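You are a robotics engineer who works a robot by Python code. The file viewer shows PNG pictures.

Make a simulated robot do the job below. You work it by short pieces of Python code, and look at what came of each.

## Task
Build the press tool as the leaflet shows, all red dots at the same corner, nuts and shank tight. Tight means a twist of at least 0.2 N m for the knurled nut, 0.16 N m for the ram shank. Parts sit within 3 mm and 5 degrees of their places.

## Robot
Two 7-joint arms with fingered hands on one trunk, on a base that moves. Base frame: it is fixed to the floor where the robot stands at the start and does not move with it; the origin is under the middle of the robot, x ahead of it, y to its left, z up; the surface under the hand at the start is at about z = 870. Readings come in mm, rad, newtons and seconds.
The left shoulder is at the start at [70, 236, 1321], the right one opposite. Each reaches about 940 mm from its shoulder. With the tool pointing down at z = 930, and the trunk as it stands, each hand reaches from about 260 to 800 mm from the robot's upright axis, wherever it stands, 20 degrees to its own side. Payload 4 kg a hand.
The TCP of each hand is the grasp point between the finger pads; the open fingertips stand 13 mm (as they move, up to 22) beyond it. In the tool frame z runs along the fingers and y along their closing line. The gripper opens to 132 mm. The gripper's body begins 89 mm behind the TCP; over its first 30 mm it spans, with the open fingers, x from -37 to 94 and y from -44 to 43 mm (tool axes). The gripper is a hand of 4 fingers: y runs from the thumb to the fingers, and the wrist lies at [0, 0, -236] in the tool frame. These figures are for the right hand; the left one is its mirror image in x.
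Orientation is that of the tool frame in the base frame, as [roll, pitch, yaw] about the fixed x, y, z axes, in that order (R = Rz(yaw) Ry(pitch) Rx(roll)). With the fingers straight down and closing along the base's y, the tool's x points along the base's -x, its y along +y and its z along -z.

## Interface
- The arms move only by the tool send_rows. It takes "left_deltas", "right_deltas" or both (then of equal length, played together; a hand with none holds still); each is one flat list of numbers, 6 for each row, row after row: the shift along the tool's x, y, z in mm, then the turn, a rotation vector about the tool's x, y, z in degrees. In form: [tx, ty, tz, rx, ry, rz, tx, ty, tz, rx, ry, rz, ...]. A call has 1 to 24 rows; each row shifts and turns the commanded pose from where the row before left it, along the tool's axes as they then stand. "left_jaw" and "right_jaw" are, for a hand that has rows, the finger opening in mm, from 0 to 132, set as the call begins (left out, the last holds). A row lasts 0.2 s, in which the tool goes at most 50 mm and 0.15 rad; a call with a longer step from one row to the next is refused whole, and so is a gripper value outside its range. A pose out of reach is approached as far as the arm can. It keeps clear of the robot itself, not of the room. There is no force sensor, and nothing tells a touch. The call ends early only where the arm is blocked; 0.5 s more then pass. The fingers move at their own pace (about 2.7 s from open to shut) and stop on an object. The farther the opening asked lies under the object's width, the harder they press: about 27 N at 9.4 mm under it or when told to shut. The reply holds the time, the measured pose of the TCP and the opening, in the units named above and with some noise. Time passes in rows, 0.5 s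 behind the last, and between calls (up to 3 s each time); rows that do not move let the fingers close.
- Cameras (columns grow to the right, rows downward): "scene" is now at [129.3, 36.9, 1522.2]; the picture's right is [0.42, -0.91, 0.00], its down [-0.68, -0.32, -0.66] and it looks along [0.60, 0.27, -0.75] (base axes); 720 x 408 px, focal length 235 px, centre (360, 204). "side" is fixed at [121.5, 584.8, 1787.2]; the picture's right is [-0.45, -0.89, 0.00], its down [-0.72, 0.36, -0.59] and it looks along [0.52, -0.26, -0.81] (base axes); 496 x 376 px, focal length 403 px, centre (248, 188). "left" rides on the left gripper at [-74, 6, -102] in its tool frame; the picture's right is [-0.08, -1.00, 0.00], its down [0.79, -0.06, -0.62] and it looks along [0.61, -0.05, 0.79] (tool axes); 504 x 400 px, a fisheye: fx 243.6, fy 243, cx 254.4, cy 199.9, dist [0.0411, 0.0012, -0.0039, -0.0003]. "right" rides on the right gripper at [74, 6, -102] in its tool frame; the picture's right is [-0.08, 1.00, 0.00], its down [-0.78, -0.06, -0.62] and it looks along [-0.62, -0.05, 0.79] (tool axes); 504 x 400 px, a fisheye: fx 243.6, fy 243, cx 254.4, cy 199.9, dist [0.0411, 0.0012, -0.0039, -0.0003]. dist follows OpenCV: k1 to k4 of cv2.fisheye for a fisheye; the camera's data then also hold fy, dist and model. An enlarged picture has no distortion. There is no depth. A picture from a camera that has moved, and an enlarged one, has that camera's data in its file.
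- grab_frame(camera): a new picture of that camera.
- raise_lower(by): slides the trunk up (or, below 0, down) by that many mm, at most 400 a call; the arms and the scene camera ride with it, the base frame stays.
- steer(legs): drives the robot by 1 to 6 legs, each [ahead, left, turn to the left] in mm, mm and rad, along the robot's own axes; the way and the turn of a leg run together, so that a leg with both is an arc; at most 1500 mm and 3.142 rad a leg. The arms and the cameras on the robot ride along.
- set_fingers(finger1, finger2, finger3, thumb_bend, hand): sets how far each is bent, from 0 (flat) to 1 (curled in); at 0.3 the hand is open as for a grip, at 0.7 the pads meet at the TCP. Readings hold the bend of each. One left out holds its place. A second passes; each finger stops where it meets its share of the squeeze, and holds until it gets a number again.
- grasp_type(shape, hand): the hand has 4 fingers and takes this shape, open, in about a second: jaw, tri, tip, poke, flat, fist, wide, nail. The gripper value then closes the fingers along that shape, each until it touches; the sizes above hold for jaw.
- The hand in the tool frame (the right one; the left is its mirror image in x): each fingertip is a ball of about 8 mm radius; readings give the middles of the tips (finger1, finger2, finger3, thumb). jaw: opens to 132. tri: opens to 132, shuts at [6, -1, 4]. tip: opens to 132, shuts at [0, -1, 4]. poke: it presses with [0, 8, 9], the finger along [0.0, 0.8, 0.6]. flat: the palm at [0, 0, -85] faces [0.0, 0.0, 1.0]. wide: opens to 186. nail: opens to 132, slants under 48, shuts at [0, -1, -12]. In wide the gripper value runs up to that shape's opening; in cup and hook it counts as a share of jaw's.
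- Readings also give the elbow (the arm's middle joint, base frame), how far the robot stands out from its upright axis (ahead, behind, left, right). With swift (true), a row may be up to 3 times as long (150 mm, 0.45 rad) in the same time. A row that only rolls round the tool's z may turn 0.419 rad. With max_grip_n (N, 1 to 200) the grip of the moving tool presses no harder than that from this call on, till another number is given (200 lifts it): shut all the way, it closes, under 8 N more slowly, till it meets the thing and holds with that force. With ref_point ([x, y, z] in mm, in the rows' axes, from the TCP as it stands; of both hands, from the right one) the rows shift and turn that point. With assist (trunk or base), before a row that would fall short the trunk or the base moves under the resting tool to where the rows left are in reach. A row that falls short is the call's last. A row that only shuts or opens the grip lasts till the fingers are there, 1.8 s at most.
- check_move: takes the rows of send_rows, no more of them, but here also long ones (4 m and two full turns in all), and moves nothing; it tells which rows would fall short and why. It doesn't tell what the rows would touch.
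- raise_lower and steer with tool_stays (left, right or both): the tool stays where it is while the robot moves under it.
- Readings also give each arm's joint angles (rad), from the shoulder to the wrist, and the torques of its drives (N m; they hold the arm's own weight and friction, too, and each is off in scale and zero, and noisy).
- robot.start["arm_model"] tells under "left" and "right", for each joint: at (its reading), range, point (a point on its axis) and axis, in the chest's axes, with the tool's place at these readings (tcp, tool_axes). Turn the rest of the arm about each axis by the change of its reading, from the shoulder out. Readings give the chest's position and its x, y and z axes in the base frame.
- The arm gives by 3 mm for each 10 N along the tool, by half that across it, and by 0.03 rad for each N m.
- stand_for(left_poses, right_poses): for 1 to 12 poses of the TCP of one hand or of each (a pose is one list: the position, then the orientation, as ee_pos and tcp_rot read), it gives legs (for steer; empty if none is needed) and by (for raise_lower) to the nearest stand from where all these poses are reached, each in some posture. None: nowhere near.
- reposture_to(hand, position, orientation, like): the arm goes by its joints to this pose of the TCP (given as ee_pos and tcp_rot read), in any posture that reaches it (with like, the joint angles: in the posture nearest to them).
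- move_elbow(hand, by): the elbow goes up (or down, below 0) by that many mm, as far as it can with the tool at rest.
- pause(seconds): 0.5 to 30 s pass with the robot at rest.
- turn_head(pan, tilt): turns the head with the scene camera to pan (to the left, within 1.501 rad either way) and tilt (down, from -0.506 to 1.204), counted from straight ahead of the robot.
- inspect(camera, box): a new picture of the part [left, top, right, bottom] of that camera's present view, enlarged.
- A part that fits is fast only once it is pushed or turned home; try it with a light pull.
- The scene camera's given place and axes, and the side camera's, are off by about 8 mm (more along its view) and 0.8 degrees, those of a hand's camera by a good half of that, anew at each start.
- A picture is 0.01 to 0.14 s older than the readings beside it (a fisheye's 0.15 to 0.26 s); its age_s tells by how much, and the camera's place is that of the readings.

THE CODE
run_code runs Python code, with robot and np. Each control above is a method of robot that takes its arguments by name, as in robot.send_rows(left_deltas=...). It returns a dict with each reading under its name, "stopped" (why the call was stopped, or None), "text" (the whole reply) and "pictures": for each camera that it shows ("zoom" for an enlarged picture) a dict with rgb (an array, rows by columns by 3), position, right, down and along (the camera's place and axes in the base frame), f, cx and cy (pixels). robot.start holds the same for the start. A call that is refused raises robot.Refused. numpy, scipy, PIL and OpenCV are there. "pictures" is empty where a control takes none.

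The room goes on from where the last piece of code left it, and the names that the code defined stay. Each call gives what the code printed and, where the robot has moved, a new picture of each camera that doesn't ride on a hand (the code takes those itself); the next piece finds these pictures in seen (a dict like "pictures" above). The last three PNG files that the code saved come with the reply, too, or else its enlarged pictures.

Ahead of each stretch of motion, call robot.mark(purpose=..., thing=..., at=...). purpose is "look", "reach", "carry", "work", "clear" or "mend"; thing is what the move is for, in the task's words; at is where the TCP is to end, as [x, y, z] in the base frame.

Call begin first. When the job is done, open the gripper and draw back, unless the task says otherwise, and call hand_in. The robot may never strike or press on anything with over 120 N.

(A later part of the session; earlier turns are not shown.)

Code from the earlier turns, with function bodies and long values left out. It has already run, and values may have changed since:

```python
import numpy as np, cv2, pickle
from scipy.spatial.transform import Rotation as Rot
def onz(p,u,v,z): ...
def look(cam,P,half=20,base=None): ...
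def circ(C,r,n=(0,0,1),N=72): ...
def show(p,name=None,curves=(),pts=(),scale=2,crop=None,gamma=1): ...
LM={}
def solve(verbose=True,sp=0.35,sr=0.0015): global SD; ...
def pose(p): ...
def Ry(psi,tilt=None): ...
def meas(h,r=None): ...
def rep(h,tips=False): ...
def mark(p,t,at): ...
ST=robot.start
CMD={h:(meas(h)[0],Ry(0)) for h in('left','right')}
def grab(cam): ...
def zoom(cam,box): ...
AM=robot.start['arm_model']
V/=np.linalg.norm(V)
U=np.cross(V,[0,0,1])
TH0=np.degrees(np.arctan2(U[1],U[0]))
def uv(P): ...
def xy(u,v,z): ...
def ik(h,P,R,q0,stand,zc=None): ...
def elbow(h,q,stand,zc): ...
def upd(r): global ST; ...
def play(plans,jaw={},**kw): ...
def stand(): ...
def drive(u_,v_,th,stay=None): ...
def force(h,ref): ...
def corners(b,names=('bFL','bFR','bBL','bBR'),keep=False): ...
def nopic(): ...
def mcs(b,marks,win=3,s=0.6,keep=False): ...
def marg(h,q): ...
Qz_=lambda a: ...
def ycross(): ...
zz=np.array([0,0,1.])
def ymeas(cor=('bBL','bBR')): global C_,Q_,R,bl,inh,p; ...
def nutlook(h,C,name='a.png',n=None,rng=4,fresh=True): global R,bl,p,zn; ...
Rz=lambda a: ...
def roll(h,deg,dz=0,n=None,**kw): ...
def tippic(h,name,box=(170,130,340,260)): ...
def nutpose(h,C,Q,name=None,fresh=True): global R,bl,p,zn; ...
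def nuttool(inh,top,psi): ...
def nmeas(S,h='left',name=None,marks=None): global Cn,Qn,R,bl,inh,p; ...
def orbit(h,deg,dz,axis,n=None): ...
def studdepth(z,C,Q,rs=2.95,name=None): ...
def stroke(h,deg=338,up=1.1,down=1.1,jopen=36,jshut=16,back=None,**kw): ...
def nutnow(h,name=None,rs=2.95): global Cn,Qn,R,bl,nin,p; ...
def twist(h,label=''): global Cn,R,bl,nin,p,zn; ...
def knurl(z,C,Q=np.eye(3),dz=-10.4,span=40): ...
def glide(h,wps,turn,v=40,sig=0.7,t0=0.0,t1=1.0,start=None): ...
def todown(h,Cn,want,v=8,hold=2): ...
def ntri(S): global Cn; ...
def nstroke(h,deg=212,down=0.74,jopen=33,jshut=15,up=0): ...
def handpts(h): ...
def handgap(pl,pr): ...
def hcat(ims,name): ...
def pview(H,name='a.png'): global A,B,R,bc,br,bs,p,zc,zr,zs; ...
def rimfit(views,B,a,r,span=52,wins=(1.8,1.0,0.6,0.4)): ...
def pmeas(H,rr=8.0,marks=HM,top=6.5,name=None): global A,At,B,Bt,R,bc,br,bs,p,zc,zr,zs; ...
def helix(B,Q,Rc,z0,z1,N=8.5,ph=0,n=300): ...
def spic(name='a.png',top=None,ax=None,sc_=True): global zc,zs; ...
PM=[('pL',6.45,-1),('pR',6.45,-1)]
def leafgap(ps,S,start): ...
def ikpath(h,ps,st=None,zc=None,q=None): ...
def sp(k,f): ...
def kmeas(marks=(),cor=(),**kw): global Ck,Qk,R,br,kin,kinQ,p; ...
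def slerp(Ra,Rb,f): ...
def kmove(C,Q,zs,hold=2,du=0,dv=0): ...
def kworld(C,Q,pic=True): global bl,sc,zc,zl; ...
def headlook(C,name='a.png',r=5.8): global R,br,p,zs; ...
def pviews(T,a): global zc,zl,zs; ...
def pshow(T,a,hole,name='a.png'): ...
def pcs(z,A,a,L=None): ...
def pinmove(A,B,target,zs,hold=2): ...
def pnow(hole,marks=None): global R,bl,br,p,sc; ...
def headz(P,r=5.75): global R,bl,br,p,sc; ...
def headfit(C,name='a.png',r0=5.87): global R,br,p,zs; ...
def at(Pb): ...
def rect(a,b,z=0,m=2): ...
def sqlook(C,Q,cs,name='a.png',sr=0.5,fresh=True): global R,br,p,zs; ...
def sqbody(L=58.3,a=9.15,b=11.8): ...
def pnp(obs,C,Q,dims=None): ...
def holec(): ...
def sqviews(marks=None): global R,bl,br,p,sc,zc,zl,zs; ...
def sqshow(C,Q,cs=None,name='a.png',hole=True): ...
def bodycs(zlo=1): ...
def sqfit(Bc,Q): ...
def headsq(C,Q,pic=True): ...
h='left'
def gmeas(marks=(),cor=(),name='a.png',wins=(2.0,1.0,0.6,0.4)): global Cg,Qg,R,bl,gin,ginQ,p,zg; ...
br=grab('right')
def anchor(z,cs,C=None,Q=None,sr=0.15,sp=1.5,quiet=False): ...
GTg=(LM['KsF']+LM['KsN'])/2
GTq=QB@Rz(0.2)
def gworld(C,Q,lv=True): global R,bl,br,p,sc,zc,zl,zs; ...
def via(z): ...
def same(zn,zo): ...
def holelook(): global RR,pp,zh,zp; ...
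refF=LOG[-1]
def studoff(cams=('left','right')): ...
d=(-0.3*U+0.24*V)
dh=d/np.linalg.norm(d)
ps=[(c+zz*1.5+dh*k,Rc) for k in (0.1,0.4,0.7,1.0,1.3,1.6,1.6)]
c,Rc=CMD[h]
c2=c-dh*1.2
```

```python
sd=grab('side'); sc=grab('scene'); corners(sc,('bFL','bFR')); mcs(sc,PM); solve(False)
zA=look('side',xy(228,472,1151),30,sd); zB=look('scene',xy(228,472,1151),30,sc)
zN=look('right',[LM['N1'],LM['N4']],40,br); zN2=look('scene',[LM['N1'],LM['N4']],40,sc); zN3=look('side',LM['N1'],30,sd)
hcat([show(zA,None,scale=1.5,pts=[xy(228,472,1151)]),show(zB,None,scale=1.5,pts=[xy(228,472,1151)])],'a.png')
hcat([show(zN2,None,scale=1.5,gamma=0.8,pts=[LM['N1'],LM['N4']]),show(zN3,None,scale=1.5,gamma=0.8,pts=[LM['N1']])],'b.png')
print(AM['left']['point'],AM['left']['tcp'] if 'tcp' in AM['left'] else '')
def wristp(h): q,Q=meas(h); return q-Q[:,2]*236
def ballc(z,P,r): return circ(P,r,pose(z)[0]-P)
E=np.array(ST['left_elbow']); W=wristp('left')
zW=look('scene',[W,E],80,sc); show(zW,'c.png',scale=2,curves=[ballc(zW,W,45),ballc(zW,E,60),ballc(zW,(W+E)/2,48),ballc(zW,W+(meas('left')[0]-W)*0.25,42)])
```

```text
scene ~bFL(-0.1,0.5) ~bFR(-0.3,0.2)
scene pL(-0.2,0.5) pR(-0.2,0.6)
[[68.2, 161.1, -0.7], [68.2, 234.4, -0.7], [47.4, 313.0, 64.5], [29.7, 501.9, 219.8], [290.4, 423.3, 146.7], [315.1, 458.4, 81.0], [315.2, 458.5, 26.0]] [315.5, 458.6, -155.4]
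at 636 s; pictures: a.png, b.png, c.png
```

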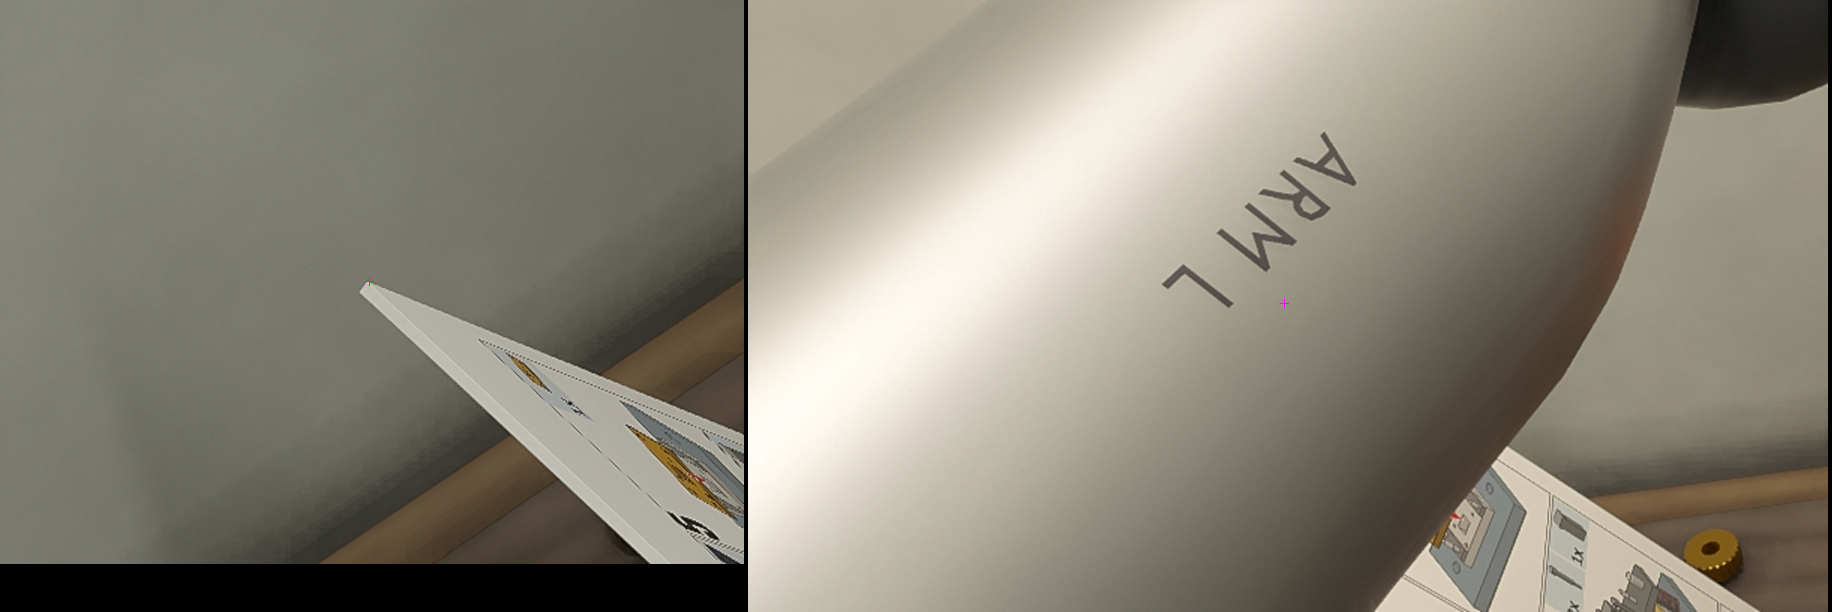

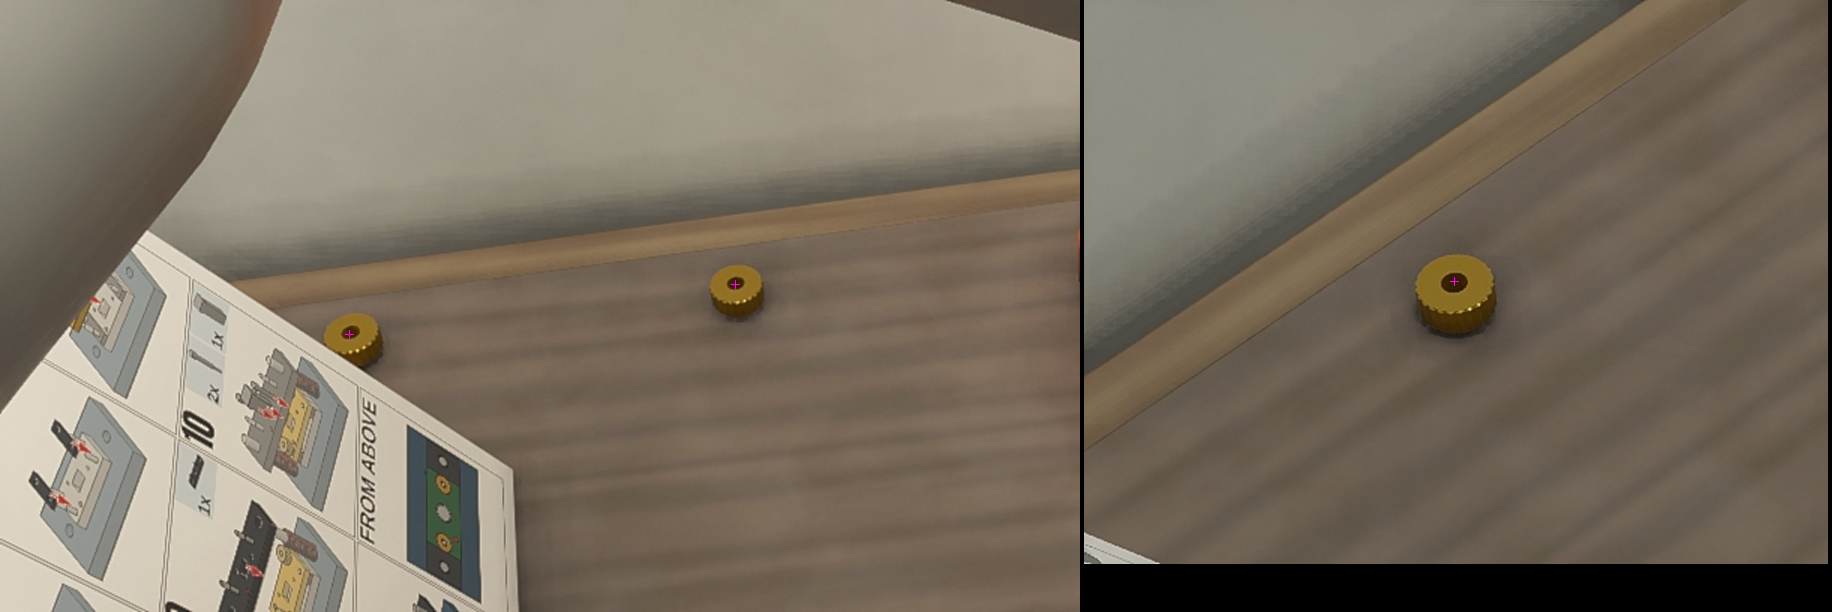

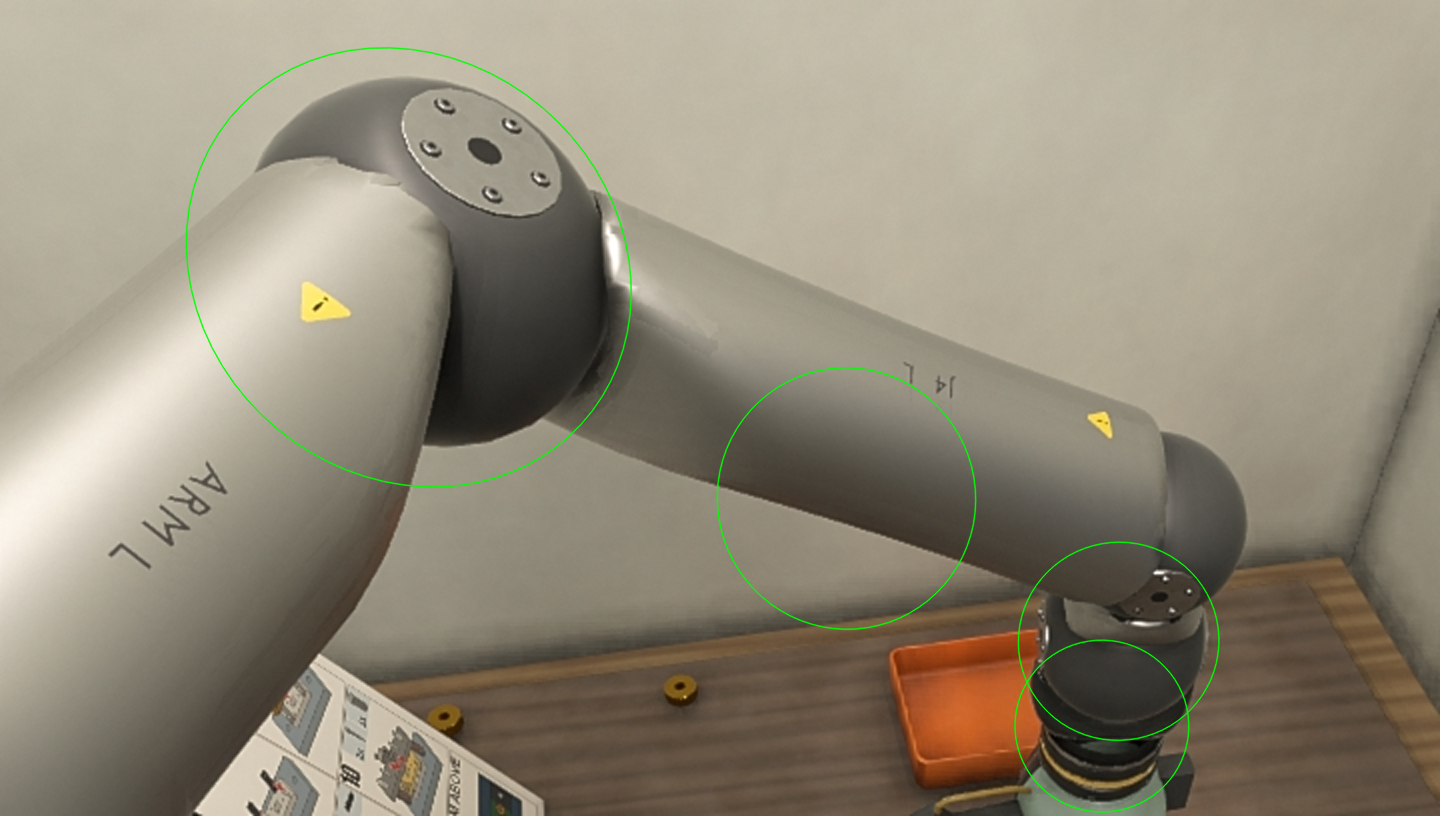

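```python
import inspect as _i
print(CMD.keys(), ST.keys())
nopic()
```

```text
dict_keys(['left', 'right']) dict_keys(['stopped', 'text', 'time_s', 'left_ee_pos', 'left_tcp_rot', 'left_gripper_width', 'left_shape', 'left_bend', 'left_fingertips', 'left_joint angles', 'left_joint torques', 'left_elbow', 'right_ee_pos', 'right_tcp_rot', 'right_gripper_width', 'right_shape', 'right_bend', 'right_fingertips', 'right_joint angles', 'right_joint torques', 'right_elbow', 'trunk travel left (down, up)', 'robot x, y, heading', 'stands out', 'chest position', 'chest axes', 'head pan, tilt', 'pictures', 'short'])
at 636 s; pictures: n.png
```

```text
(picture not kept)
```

```python
import dis
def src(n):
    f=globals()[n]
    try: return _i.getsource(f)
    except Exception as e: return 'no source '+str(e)
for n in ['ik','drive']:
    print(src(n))
for k in ST:
    if k not in('text','pictures','short'): print(k,ST[k])
print(ST['text'][:1500])
nopic()
```

```text
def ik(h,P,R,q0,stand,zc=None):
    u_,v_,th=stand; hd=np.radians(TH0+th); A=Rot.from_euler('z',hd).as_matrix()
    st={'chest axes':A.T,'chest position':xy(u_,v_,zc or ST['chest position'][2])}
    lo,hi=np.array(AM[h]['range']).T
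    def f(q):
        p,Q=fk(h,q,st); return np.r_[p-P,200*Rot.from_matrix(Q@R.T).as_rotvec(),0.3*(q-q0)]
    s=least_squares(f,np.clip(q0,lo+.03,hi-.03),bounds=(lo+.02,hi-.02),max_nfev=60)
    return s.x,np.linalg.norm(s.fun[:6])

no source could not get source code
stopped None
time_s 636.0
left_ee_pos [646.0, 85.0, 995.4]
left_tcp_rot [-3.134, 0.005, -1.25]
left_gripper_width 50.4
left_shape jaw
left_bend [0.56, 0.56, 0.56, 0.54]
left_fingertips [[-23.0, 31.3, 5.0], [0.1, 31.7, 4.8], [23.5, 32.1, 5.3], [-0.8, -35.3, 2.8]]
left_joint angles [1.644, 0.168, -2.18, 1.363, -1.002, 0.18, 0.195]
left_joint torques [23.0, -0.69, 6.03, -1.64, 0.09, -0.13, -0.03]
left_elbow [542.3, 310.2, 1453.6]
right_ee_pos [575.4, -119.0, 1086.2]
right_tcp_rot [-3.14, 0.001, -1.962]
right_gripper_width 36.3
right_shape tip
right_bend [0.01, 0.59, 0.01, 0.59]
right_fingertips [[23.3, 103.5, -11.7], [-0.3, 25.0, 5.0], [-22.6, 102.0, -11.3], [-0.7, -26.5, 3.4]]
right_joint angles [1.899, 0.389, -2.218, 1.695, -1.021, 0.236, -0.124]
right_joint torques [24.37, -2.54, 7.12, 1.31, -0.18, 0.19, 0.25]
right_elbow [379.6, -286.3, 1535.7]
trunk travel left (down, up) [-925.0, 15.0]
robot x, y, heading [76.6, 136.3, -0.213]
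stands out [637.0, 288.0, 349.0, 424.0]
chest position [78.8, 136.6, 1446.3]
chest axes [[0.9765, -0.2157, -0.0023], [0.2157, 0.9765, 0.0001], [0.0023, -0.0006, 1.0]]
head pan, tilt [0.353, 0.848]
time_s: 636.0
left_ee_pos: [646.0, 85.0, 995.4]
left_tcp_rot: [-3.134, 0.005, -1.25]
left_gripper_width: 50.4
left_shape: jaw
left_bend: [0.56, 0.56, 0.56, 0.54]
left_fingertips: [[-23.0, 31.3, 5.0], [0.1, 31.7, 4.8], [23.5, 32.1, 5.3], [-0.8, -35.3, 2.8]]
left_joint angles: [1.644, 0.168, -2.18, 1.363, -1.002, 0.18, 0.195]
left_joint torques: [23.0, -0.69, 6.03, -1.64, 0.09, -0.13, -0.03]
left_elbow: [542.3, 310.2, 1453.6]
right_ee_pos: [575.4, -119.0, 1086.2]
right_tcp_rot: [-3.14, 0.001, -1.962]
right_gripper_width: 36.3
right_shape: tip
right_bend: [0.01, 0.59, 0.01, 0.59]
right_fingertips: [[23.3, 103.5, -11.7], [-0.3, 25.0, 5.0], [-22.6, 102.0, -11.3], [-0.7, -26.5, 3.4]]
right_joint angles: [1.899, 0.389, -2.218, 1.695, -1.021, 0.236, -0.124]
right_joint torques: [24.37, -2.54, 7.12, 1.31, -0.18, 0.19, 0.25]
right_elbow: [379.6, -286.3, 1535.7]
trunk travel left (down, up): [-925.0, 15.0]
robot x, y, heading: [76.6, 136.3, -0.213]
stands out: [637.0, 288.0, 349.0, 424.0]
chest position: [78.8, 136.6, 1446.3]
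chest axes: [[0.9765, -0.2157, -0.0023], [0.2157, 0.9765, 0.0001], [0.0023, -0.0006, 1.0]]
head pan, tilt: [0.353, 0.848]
at 636 s; pictures: n.png
```

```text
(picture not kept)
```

```python
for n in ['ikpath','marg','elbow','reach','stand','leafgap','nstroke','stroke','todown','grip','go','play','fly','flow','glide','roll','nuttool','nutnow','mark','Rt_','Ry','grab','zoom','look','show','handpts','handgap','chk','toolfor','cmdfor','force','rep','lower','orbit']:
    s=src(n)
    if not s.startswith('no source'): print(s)
from PIL import Image
for c in ['scene','side','right']:
    r=robot.grab_frame(camera=c)
    im=Image.fromarray(r['pictures'][c]['rgb']); im.resize((im.width*2,im.height*2),Image.BICUBIC).save(c+'.png')
```

```text
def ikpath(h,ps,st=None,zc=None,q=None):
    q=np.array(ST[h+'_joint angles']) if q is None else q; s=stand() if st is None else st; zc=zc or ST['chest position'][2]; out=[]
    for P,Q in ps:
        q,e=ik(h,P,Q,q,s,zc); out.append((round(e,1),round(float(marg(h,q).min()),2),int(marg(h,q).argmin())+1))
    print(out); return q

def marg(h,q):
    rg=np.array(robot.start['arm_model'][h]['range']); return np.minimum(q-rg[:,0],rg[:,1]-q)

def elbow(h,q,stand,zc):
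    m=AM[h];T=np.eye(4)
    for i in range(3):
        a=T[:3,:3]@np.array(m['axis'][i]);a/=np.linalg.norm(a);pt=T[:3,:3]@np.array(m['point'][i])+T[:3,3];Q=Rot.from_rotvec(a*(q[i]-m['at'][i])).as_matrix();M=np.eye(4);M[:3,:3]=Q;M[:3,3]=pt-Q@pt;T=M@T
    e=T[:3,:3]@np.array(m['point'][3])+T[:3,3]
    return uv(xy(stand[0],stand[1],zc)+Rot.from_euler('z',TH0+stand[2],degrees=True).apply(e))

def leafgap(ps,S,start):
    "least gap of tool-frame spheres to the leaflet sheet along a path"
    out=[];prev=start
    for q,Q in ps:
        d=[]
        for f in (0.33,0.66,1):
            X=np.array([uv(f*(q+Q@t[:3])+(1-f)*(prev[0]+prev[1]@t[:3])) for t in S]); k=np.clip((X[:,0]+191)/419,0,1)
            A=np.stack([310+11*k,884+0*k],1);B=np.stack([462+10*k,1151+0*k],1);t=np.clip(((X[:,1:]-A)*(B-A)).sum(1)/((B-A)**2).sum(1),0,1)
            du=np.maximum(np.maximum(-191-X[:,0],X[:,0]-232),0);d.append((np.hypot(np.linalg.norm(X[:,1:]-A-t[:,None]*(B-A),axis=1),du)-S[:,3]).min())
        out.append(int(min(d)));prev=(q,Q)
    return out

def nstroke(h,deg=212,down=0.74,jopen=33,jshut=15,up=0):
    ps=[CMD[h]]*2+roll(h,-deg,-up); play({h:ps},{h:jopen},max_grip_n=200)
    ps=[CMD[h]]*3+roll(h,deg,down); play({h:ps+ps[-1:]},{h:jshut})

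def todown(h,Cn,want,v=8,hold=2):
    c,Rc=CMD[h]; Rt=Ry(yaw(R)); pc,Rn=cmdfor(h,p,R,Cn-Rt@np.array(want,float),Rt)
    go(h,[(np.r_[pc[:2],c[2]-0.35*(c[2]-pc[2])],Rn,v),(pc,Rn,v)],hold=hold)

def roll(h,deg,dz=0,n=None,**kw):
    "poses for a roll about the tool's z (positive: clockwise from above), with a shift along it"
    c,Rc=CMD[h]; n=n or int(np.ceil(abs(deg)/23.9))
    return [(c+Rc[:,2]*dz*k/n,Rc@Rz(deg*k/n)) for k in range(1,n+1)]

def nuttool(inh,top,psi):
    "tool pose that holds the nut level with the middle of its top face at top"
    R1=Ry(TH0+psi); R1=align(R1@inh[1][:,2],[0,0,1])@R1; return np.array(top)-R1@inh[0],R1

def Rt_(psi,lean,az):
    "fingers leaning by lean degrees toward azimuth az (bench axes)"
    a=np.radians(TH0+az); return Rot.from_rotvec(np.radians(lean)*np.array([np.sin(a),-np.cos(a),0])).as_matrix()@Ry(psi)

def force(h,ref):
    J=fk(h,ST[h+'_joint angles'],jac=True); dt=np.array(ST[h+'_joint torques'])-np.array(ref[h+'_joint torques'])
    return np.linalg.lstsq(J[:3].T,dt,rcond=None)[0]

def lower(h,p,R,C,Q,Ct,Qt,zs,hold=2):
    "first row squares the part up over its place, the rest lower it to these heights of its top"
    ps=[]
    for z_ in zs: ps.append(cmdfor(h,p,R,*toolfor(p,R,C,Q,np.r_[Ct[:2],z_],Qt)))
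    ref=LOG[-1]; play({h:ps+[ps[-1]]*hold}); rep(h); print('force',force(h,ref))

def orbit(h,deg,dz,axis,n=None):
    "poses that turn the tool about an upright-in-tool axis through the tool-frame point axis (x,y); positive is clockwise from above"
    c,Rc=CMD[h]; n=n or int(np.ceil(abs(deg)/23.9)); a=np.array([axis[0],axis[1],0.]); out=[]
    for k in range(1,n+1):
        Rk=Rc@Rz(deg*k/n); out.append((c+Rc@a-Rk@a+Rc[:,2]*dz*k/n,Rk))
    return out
at 636 s; pictures: scene.png, side.png, right.png
```

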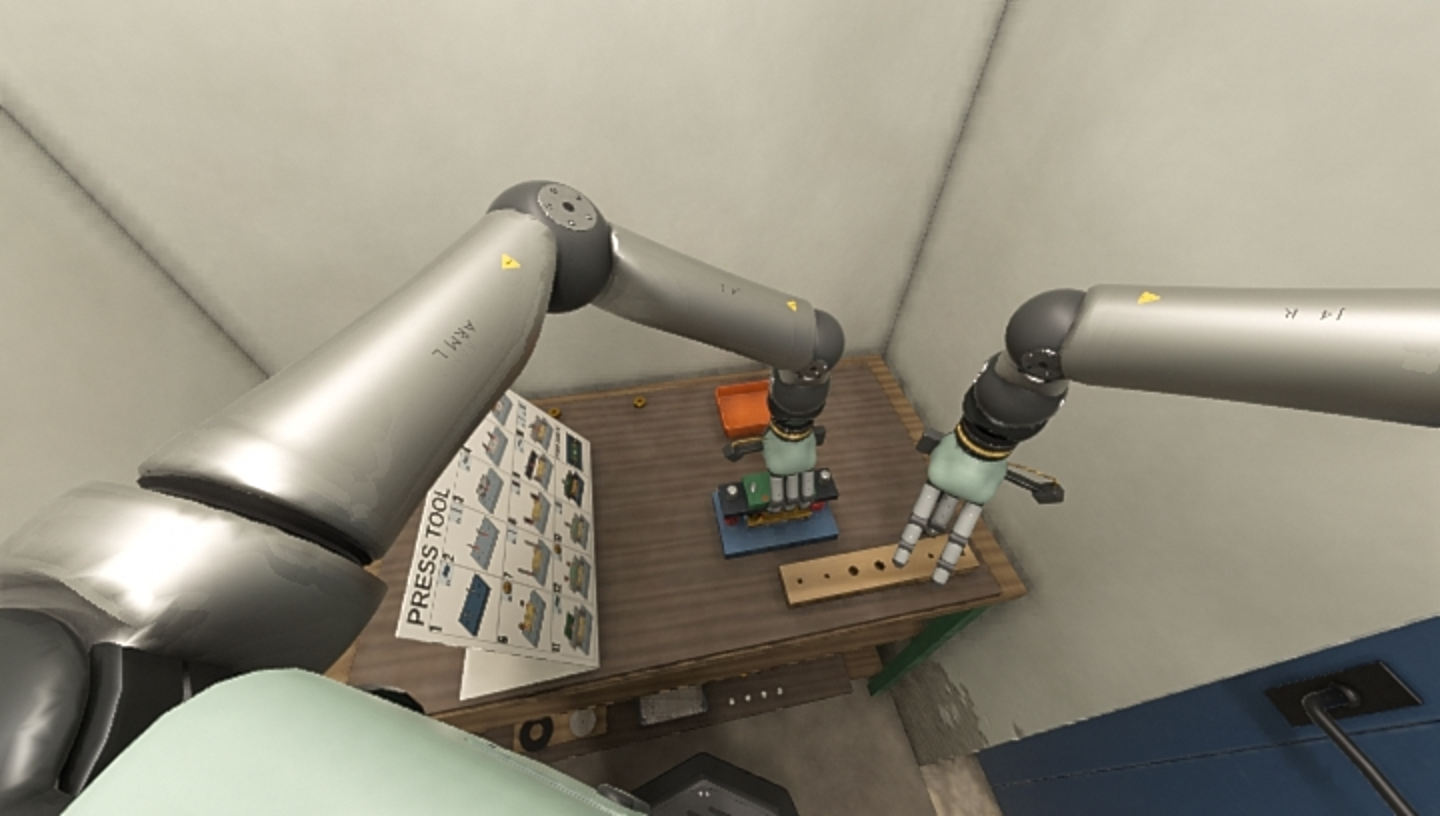

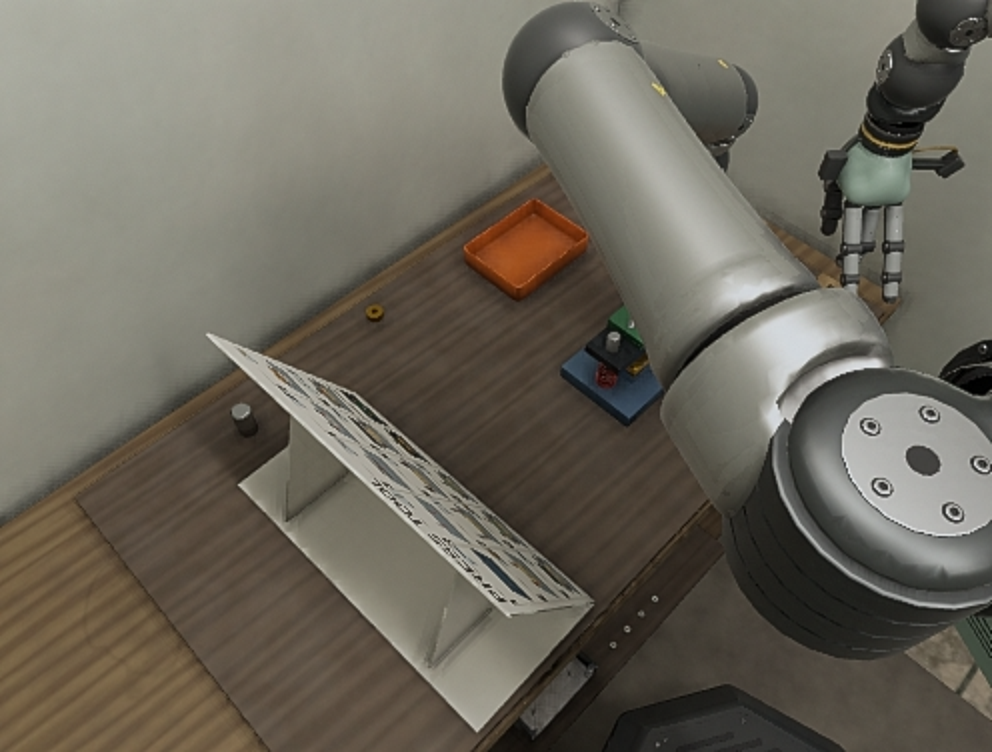

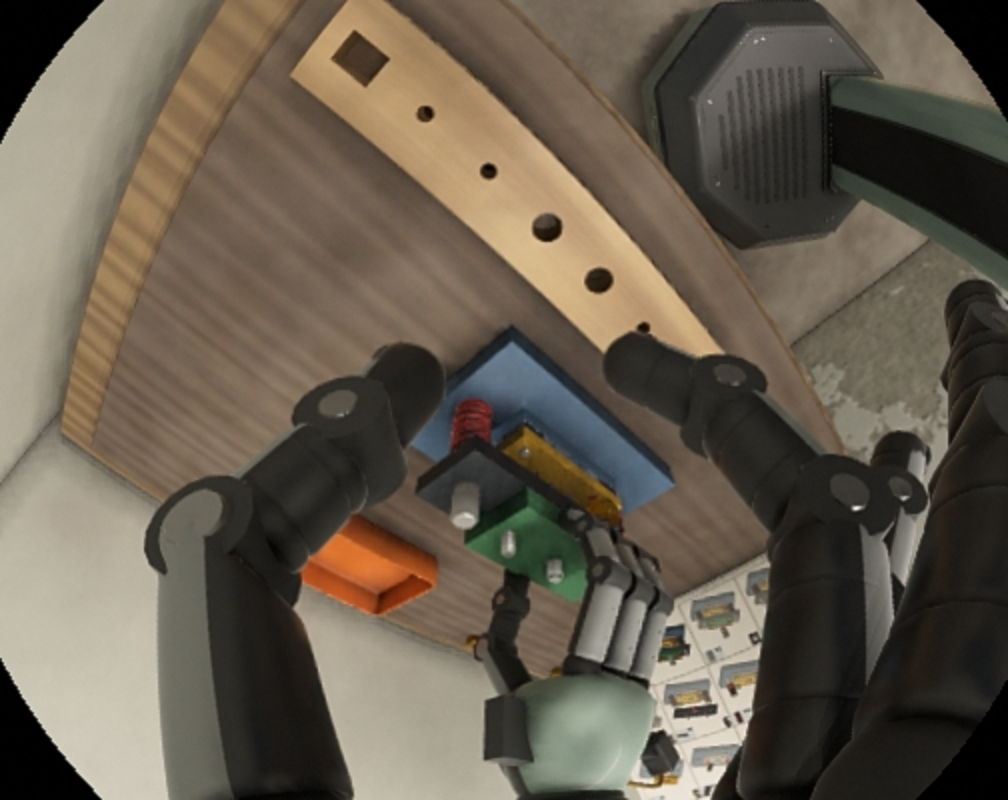

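```python
def armpts(h,q,stand,zc):
    m=AM[h];T=np.eye(4);out=[]
    A=Rot.from_euler('z',TH0+stand[2],degrees=True)
    for i in range(7):
        a=T[:3,:3]@np.array(m['axis'][i]);a/=np.linalg.norm(a);pt=T[:3,:3]@np.array(m['point'][i])+T[:3,3]
        out.append(uv(xy(stand[0],stand[1],zc)+A.apply(pt)))
        Q=Rot.from_rotvec(a*(q[i]-m['at'][i])).as_matrix();M=np.eye(4);M[:3,:3]=Q;M[:3,3]=pt-Q@pt;T=M@T
    return np.array(out)
def sheetd(X):
    X=np.atleast_2d(X); k=np.clip((X[:,0]+191)/419,0,1)
    A=np.stack([310+11*k,884+0*k],1);B=np.stack([462+10*k,1151+0*k],1);t=np.clip(((X[:,1:]-A)*(B-A)).sum(1)/((B-A)**2).sum(1),0,1)
    du=np.maximum(np.maximum(-191-X[:,0],X[:,0]-232),0)
    return np.hypot(np.linalg.norm(X[:,1:]-A-t[:,None]*(B-A),axis=1),du)
def armgap(h,q,stand,zc):
    J=armpts(h,q,stand,zc); t=np.linspace(0,1,12)[:,None]; g=[]
    for a,b,r in [(1,3,60),(3,4,46),(4,5,42),(5,6,42)]:
        g.append(sheetd(J[a]+(J[b]-J[a])*t).min()-r)
    return np.round(g)
q=np.array(ST['left_joint angles'])
print(np.round(armpts('left',q,stand(),ST['chest position'][2])))
print(np.round(np.array(AM['left']['range']),2).tolist())
print(stand())
TG={'N1':(xy(321.3,213.4,879),Ry(TH0+180)),'N4':(xy(322.7,394.8,879),Ry(TH0+152)),'sh':(xy(292,457,906),Ry(TH0+170)),
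    'aF':(xy(0,43,1030),Ry(TH0+150)),'aN':(xy(0,-43,1030),Ry(TH0+150)),'a0':(xy(0,0,1070),Ry(TH0+150)),'mid':(xy(150,200,1060),Ry(TH0+150))}
for zc in [1300,1350,1400]:
  for st in [(-526,200,-45),(-526,226,-30),(-526,200,-35),(-526,150,-30),(-526,150,-45),(-526,100,-30),(-526,100,-15),(-526,260,-45)]:
    o=[]
    for k,(P,Q) in TG.items():
        qq,e=ik('left',P,Q,q,st,zc); o.append(f"{k}:{e:.0f}/{marg('left',qq).min():.2f}j{marg('left',qq).argmin()+1}/{armgap('left',qq,st,zc).min():.0f}")
    print(zc,st,' '.join(o))
nopic()
```

```text
[[-386.  331. 1446.]
 [-349.  394. 1446.]
 [-252.  358. 1453.]
 [ -33.  248. 1454.]
 [ -18.    6. 1310.]
 [  -4.    3. 1233.]
 [  -3.    3. 1178.]]
[[-1.15, 2.97], [-0.4, 2.57], [-2.57, 2.57], [0.03, 2.51], [-1.47, 1.47], [-2.01, 2.01], [-3.0, 3.0]]
[-526.49  226.55  -30.3 ]
1300 (-526, 200, -45) N1:0/0.15j3/152 N4:0/0.14j3/51 sh:0/0.25j3/18 aF:0/0.15j5/169 aN:0/0.14j5/177 a0:0/0.08j5/175 mid:0/0.02j5/149
1300 (-526, 226, -30) N1:24/0.02j3/106 N4:11/0.02j3/37 sh:0/0.07j3/17 aF:0/0.13j5/147 aN:0/0.09j5/156 a0:0/0.07j5/156 mid:0/0.08j5/139
1300 (-526, 200, -35) N1:11/0.02j3/130 N4:4/0.02j3/47 sh:0/0.20j3/18 aF:0/0.16j5/159 aN:0/0.11j5/167 a0:0/0.08j5/166 mid:0/0.05j5/144
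1300 (-526, 150, -30) N1:15/0.02j3/148 N4:13/0.02j3/36 sh:1/0.02j3/17 aF:0/0.16j5/177 aN:0/0.13j5/190 a0:0/0.10j5/188 mid:0/0.06j5/159
1300 (-526, 150, -45) N1:0/0.25j3/159 N4:0/0.03j3/51 sh:0/0.17j3/18 aF:0/0.12j5/193 aN:0/0.16j5/208 a0:0/0.09j5/204 mid:11/0.02j5/166
1300 (-526, 100, -30) N1:12/0.02j3/151 N4:16/0.02j3/32 sh:7/0.02j3/8 aF:0/0.17j5/200 aN:0/0.15j5/217 a0:0/0.11j5/212 mid:0/0.03j5/174
1300 (-526, 100, -15) N1:43/0.02j3/132 N4:42/0.02j3/1 sh:29/0.02j3/-23 aF:0/0.16j5/193 aN:0/0.12j5/212 a0:0/0.10j5/209 mid:0/0.11j5/181
1300 (-526, 260, -45) N1:1/0.02j3/115 N4:0/0.12j3/51 sh:0/0.29j5/18 aF:0/0.13j5/141 aN:0/0.10j5/146 a0:0/0.08j5/146 mid:0/0.02j5/129
1350 (-526, 200, -45) N1:0/0.03j3/159 N4:0/0.05j3/51 sh:0/0.27j3/18 aF:0/0.22j5/204 aN:0/0.19j5/211 a0:0/0.18j5/211 mid:0/0.03j5/180
1350 (-526, 226, -30) N1:30/0.02j3/132 N4:16/0.02j3/32 sh:0/0.02j3/15 aF:0/0.19j5/184 aN:0/0.14j5/191 a0:0/0.12j5/192 mid:0/0.16j5/178
1350 (-526, 200, -35) N1:16/0.02j3/147 N4:7/0.02j3/42 sh:0/0.14j3/17 aF:0/0.21j5/195 aN:0/0.17j5/202 a0:0/0.15j5/202 mid:0/0.14j5/183
1350 (-526, 150, -30) N1:21/0.02j3/144 N4:17/0.02j3/30 sh:3/0.02j3/12 aF:0/0.22j5/211 aN:0/0.19j5/221 a0:0/0.16j5/221 mid:0/0.15j5/195
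1350 (-526, 150, -45) N1:0/0.14j3/159 N4:0/0.02j3/51 sh:0/0.18j3/18 aF:0/0.19j5/226 aN:0/0.21j5/239 a0:0/0.16j5/236 mid:0/0.02j5/190
1350 (-526, 100, -30) N1:17/0.02j3/148 N4:20/0.02j3/27 sh:8/0.02j3/5 aF:0/0.23j5/231 aN:0/0.21j5/246 a0:0/0.19j5/244 mid:0/0.13j5/208
1350 (-526, 100, -15) N1:49/0.02j3/130 N4:48/0.02j3/-4 sh:32/0.02j3/-28 aF:0/0.22j5/223 aN:0/0.18j5/240 a0:0/0.15j5/238 mid:0/0.19j5/212
1350 (-526, 260, -45) N1:6/0.02j3/143 N4:0/0.09j3/51 sh:0/0.32j3/18 aF:0/0.22j5/180 aN:0/0.17j5/184 a0:0/0.13j5/184 mid:0/0.10j5/169
1400 (-526, 200, -45) N1:5/0.02j3/156 N4:0/0.02j3/51 sh:0/0.28j3/17 aF:0/0.28j5/242 aN:0/0.26j5/248 a0:0/0.22j5/248 mid:0/0.14j5/221
1400 (-526, 226, -30) N1:39/0.02j3/131 N4:23/0.02j3/22 sh:2/0.02j3/9 aF:0/0.25j5/221 aN:0/0.19j5/227 a0:0/0.18j5/230 mid:0/0.24j5/217
1400 (-526, 200, -35) N1:24/0.02j3/142 N4:14/0.02j3/34 sh:0/0.05j3/14 aF:0/0.27j5/232 aN:0/0.23j5/239 a0:0/0.21j5/240 mid:0/0.23j5/223
1400 (-526, 150, -30) N1:29/0.02j3/140 N4:24/0.02j3/22 sh:7/0.02j3/4 aF:0/0.28j5/246 aN:0/0.24j5/255 a0:0/0.22j5/256 mid:0/0.24j5/233
1400 (-526, 150, -45) N1:0/0.02j3/159 N4:1/0.02j3/50 sh:0/0.20j3/16 aF:0/0.28j5/262 aN:0/0.28j5/273 a0:0/0.22j5/271 mid:0/0.08j5/214
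1400 (-526, 100, -30) N1:25/0.02j3/144 N4:28/0.02j3/19 sh:13/0.02j3/-3 aF:0/0.30j5/265 aN:0/0.27j5/278 a0:0/0.24j5/277 mid:0/0.23j5/238
1400 (-526, 100, -15) N1:59/0.02j3/128 N4:57/0.02j3/-10 sh:39/0.02j3/-37 aF:0/0.27j5/254 aN:0/0.23j5/270 a0:0/0.18j5/267 mid:0/0.26j5/238
1400 (-526, 260, -45) N1:13/0.02j3/149 N4:0/0.02j3/51 sh:0/0.35j3/17 aF:0/0.27j5/221 aN:0/0.22j5/224 a0:0/0.20j5/226 mid:0/0.20j5/212
at 636 s; pictures: n.png
```

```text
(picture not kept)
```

```python
qr=np.array(ST['right_joint angles'])
for zc in [1310,1330,1350]:
  for st in [(-526,200,-45),(-526,200,-42),(-526,180,-45),(-526,215,-48)]:
    qq,e=ik('right',*CMD['right'],qr,st,zc)
    o=[f"R:{e:.0f}/{marg('right',qq).min():.2f}j{marg('right',qq).argmin()+1} el{np.round(elbow('right',qq,st,zc))}"]
    for k,(P,Q) in TG.items():
        qq,e=ik('left',P,Q,q,st,zc); o.append(f"{k}:{e:.0f}/{marg('left',qq).min():.2f}j{marg('left',qq).argmin()+1}")
    print(zc,st,' '.join(o))
st=(-526,200,-45)
for P,ps_ in [((0,43,991),150),((0,-43,991),150),((0,0,1018),30),((321,213,879),180),((322,395,879),152),((292,457,906),28)]:
    qq,e=ik('left',xy(*P),Ry(TH0+ps_),q,st,1330); print(P,ps_,np.round(qq,2),round(e,1),np.round(elbow('left',qq,st,1330)),armgap('left',qq,st,1330))
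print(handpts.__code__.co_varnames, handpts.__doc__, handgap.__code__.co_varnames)
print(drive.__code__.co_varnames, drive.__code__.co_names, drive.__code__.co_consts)
nopic()
```

```text
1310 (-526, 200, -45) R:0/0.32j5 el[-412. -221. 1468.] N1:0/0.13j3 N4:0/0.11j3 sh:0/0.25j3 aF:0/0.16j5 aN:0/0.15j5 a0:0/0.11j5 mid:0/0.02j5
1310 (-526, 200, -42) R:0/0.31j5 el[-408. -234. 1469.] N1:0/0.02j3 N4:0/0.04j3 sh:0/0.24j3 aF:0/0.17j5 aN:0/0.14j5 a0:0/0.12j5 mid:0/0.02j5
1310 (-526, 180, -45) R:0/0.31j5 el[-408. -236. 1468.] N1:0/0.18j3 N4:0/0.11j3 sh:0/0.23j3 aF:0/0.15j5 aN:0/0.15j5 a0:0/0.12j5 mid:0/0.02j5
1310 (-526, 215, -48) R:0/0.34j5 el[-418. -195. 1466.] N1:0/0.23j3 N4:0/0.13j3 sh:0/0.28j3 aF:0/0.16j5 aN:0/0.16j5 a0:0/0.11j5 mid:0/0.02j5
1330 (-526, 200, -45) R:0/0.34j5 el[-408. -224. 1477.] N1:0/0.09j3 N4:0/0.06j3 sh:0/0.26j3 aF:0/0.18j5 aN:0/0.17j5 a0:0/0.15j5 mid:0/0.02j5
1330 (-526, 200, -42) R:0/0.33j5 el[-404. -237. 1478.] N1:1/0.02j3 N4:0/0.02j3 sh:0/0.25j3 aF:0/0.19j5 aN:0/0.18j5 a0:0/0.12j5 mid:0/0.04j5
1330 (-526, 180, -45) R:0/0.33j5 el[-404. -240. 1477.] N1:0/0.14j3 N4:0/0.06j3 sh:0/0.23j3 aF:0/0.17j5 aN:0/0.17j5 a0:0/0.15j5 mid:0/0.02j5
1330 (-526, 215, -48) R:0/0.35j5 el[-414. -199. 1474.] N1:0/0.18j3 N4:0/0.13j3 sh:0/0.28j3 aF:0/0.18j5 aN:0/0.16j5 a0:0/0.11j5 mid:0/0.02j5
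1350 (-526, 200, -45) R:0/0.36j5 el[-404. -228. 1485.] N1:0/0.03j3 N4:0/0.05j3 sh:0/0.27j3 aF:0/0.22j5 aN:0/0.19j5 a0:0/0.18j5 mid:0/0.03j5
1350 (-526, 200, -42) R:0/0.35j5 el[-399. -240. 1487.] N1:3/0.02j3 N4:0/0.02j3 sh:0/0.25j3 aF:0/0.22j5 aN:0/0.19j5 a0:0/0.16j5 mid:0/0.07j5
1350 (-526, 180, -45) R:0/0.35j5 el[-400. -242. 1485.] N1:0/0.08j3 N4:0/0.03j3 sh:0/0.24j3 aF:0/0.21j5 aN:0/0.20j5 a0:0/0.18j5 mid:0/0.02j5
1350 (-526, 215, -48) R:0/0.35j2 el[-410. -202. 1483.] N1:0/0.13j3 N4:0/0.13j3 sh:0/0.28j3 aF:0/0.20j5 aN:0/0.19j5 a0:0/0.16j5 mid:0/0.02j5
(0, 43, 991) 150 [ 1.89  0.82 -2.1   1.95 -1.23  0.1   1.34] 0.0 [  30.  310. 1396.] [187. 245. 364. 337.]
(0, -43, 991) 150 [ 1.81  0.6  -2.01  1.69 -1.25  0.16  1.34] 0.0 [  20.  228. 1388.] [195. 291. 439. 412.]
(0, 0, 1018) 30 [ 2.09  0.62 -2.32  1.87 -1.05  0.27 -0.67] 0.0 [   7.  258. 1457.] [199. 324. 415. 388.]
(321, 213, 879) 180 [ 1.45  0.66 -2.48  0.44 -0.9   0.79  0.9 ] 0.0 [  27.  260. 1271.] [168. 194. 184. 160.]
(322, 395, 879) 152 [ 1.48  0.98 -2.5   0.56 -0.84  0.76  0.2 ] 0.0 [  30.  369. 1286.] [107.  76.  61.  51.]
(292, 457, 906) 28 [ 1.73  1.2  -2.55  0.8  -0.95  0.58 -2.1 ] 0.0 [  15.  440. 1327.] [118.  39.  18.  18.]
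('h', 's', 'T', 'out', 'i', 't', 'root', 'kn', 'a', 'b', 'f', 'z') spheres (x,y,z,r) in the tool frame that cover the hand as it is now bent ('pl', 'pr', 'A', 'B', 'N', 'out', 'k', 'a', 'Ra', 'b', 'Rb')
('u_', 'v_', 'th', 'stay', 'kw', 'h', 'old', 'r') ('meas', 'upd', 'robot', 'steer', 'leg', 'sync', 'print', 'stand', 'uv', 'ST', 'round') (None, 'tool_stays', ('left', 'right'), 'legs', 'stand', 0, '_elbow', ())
at 636 s; pictures: n.png
```

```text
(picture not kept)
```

```python
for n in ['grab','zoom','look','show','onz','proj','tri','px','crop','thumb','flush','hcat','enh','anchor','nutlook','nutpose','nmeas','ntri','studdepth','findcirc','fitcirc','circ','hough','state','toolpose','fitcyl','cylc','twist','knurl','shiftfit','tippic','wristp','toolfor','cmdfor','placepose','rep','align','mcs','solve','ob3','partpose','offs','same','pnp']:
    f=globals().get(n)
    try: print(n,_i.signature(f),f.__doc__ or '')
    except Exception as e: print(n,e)
sc=robot.grab_frame(camera='scene')['pictures']['scene']; rc=robot.grab_frame(camera='right')['pictures']['right']
for p_ in [(512,296),(300,340),(215,357)]: print(np.round(uv(onz(sc,*p_,882))) if onz.__code__.co_argcount==4 else np.round(uv(onz(sc,p_,882))))
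nopic()
```

```text
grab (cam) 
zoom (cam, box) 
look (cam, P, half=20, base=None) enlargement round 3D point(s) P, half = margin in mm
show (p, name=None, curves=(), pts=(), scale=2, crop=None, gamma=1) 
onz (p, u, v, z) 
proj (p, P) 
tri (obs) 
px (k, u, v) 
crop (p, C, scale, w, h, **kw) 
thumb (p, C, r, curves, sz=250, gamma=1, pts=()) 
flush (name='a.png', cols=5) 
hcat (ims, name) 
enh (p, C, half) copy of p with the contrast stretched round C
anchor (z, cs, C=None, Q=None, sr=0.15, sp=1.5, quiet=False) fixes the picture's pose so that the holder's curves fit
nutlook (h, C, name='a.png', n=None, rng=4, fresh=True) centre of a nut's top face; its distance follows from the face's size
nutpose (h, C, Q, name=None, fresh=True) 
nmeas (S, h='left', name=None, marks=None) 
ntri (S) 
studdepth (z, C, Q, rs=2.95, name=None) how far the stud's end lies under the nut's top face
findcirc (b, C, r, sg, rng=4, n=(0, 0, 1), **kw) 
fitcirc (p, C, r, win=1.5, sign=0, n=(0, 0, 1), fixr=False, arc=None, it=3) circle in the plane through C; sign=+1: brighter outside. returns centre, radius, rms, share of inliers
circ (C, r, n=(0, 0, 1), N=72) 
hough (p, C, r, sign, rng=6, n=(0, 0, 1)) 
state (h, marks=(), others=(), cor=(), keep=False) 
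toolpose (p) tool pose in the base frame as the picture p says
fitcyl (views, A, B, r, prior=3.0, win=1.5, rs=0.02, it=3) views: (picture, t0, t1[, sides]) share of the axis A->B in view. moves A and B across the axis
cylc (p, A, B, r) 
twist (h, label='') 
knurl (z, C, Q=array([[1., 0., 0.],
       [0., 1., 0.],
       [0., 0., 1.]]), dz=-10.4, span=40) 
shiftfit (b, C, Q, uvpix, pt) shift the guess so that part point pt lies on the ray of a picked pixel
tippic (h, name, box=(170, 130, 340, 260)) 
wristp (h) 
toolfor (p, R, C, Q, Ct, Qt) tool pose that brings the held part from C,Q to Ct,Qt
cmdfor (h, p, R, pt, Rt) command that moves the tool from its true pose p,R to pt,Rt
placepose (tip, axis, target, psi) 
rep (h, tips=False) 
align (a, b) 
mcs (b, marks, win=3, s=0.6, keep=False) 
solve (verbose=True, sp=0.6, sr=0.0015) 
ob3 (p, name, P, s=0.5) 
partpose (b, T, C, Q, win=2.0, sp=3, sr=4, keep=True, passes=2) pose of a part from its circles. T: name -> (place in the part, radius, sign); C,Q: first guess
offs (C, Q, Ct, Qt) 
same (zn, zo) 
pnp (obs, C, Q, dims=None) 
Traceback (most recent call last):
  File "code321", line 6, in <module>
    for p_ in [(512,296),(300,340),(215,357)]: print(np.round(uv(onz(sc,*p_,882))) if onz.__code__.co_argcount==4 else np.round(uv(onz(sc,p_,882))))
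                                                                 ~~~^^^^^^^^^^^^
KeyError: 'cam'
at 636 s; pictures: none, as the robot has not moved
```

```python
sc=grab('scene'); rc=grab('right')
for p_ in [(512,296),(300,340),(215,357)]: print('edge',np.round(uv(onz(sc,*p_,882))))
for zb in [200,250,300]:
    print(zb,[np.round(uv(onz(rc,a/2,b/2,zb))[:2]-stand()[:2]).tolist() for a,b in [(697,3),(652,70),(645,110),(665,175),(700,222),(745,247),(825,235),(860,205),(883,75),(840,20),(800,0)]])
    print('  scene',[np.round(uv(onz(sc,a/2,b/2,zb))[:2]-stand()[:2]).tolist() for a,b in [(703,753),(783,780),(797,812),(635,795)]], 'shelf',[np.round(uv(onz(sc,a/2,b/2,zb))[:2]).tolist() for a,b in [(852,690),(560,752)]])
print(np.round(uv(onz(sc,875/2,695/2,0))))
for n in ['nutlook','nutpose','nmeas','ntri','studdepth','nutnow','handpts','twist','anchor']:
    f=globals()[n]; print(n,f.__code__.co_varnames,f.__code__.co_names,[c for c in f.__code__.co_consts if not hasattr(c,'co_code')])
show(zoom('scene',[250,320,450,408]),'a.png',scale=1)
```

```text
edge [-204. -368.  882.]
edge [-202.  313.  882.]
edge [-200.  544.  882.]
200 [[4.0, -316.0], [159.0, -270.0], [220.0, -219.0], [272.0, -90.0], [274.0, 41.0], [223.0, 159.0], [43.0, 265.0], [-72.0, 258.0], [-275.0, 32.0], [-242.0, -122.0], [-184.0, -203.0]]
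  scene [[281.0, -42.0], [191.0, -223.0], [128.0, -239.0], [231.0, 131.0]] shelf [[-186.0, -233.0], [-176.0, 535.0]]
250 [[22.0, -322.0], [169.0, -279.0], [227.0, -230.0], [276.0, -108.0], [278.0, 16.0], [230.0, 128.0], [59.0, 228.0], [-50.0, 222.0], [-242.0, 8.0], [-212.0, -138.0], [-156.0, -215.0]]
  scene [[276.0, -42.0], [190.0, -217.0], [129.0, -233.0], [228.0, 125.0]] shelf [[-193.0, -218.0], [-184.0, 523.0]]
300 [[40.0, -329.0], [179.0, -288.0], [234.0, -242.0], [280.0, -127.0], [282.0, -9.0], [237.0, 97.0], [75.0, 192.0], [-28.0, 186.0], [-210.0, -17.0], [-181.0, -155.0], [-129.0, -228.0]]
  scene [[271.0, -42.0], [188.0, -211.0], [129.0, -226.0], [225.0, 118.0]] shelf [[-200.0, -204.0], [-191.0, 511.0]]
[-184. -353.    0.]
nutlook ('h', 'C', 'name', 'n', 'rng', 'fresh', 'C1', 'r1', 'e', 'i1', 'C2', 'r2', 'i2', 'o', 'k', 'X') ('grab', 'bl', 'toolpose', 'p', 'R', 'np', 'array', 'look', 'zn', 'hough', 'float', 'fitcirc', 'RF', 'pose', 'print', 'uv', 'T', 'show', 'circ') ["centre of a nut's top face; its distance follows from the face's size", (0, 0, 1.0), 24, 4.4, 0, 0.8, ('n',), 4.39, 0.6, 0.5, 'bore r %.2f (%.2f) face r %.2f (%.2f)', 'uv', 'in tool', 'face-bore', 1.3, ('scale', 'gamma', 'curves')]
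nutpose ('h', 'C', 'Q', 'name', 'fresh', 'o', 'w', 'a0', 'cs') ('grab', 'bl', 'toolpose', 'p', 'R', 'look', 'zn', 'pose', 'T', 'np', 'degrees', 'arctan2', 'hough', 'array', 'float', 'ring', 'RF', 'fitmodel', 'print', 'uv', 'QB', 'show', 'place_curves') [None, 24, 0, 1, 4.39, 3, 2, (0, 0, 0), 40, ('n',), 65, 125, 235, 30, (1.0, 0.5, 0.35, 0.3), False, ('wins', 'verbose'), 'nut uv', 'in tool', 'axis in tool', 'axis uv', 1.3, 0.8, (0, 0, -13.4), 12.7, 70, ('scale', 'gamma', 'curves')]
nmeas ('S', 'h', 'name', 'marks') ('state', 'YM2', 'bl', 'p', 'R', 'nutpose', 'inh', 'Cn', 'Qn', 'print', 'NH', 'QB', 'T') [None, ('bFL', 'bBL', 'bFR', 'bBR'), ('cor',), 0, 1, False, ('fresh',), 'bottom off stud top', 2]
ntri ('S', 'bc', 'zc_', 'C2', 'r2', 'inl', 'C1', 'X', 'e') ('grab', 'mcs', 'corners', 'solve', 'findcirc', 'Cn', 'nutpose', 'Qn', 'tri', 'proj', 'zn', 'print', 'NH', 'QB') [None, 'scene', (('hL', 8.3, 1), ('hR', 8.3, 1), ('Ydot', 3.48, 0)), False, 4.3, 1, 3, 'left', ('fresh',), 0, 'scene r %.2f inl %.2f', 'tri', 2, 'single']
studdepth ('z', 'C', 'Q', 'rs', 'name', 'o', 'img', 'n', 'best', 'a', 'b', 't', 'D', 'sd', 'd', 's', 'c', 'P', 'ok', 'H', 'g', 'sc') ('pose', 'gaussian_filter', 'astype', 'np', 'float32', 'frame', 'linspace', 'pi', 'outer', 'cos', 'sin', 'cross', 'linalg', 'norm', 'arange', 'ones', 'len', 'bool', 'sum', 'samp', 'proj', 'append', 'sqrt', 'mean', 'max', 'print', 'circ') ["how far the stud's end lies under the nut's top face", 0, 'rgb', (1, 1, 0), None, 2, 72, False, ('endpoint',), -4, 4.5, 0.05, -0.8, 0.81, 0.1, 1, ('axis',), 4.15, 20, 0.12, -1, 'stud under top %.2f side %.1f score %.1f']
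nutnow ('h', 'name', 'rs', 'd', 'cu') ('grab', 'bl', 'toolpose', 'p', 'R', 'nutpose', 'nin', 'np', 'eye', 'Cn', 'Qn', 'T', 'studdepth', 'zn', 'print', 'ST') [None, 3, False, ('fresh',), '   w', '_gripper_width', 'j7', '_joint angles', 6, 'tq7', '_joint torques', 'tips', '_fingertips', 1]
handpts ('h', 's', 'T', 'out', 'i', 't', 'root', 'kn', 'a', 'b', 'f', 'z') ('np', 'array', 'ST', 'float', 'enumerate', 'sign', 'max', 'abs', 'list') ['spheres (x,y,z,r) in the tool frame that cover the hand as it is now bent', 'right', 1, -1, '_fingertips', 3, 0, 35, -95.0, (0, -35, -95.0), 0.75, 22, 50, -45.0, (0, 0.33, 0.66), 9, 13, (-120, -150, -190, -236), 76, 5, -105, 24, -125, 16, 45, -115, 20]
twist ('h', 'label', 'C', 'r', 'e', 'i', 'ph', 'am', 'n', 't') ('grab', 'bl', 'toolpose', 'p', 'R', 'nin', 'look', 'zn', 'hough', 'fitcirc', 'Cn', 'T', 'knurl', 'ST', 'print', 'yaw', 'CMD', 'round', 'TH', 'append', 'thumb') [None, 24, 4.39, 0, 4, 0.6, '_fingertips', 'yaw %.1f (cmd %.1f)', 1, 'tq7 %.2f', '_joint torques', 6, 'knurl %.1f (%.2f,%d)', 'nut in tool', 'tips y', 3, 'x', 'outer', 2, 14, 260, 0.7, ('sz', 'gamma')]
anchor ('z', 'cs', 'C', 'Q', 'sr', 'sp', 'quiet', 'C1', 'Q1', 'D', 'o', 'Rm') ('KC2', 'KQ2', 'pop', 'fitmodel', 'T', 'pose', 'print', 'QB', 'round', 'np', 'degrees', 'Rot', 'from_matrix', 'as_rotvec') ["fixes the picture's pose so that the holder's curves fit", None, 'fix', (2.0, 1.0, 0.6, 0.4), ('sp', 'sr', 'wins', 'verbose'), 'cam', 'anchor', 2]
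at 636 s; pictures: a.png
```

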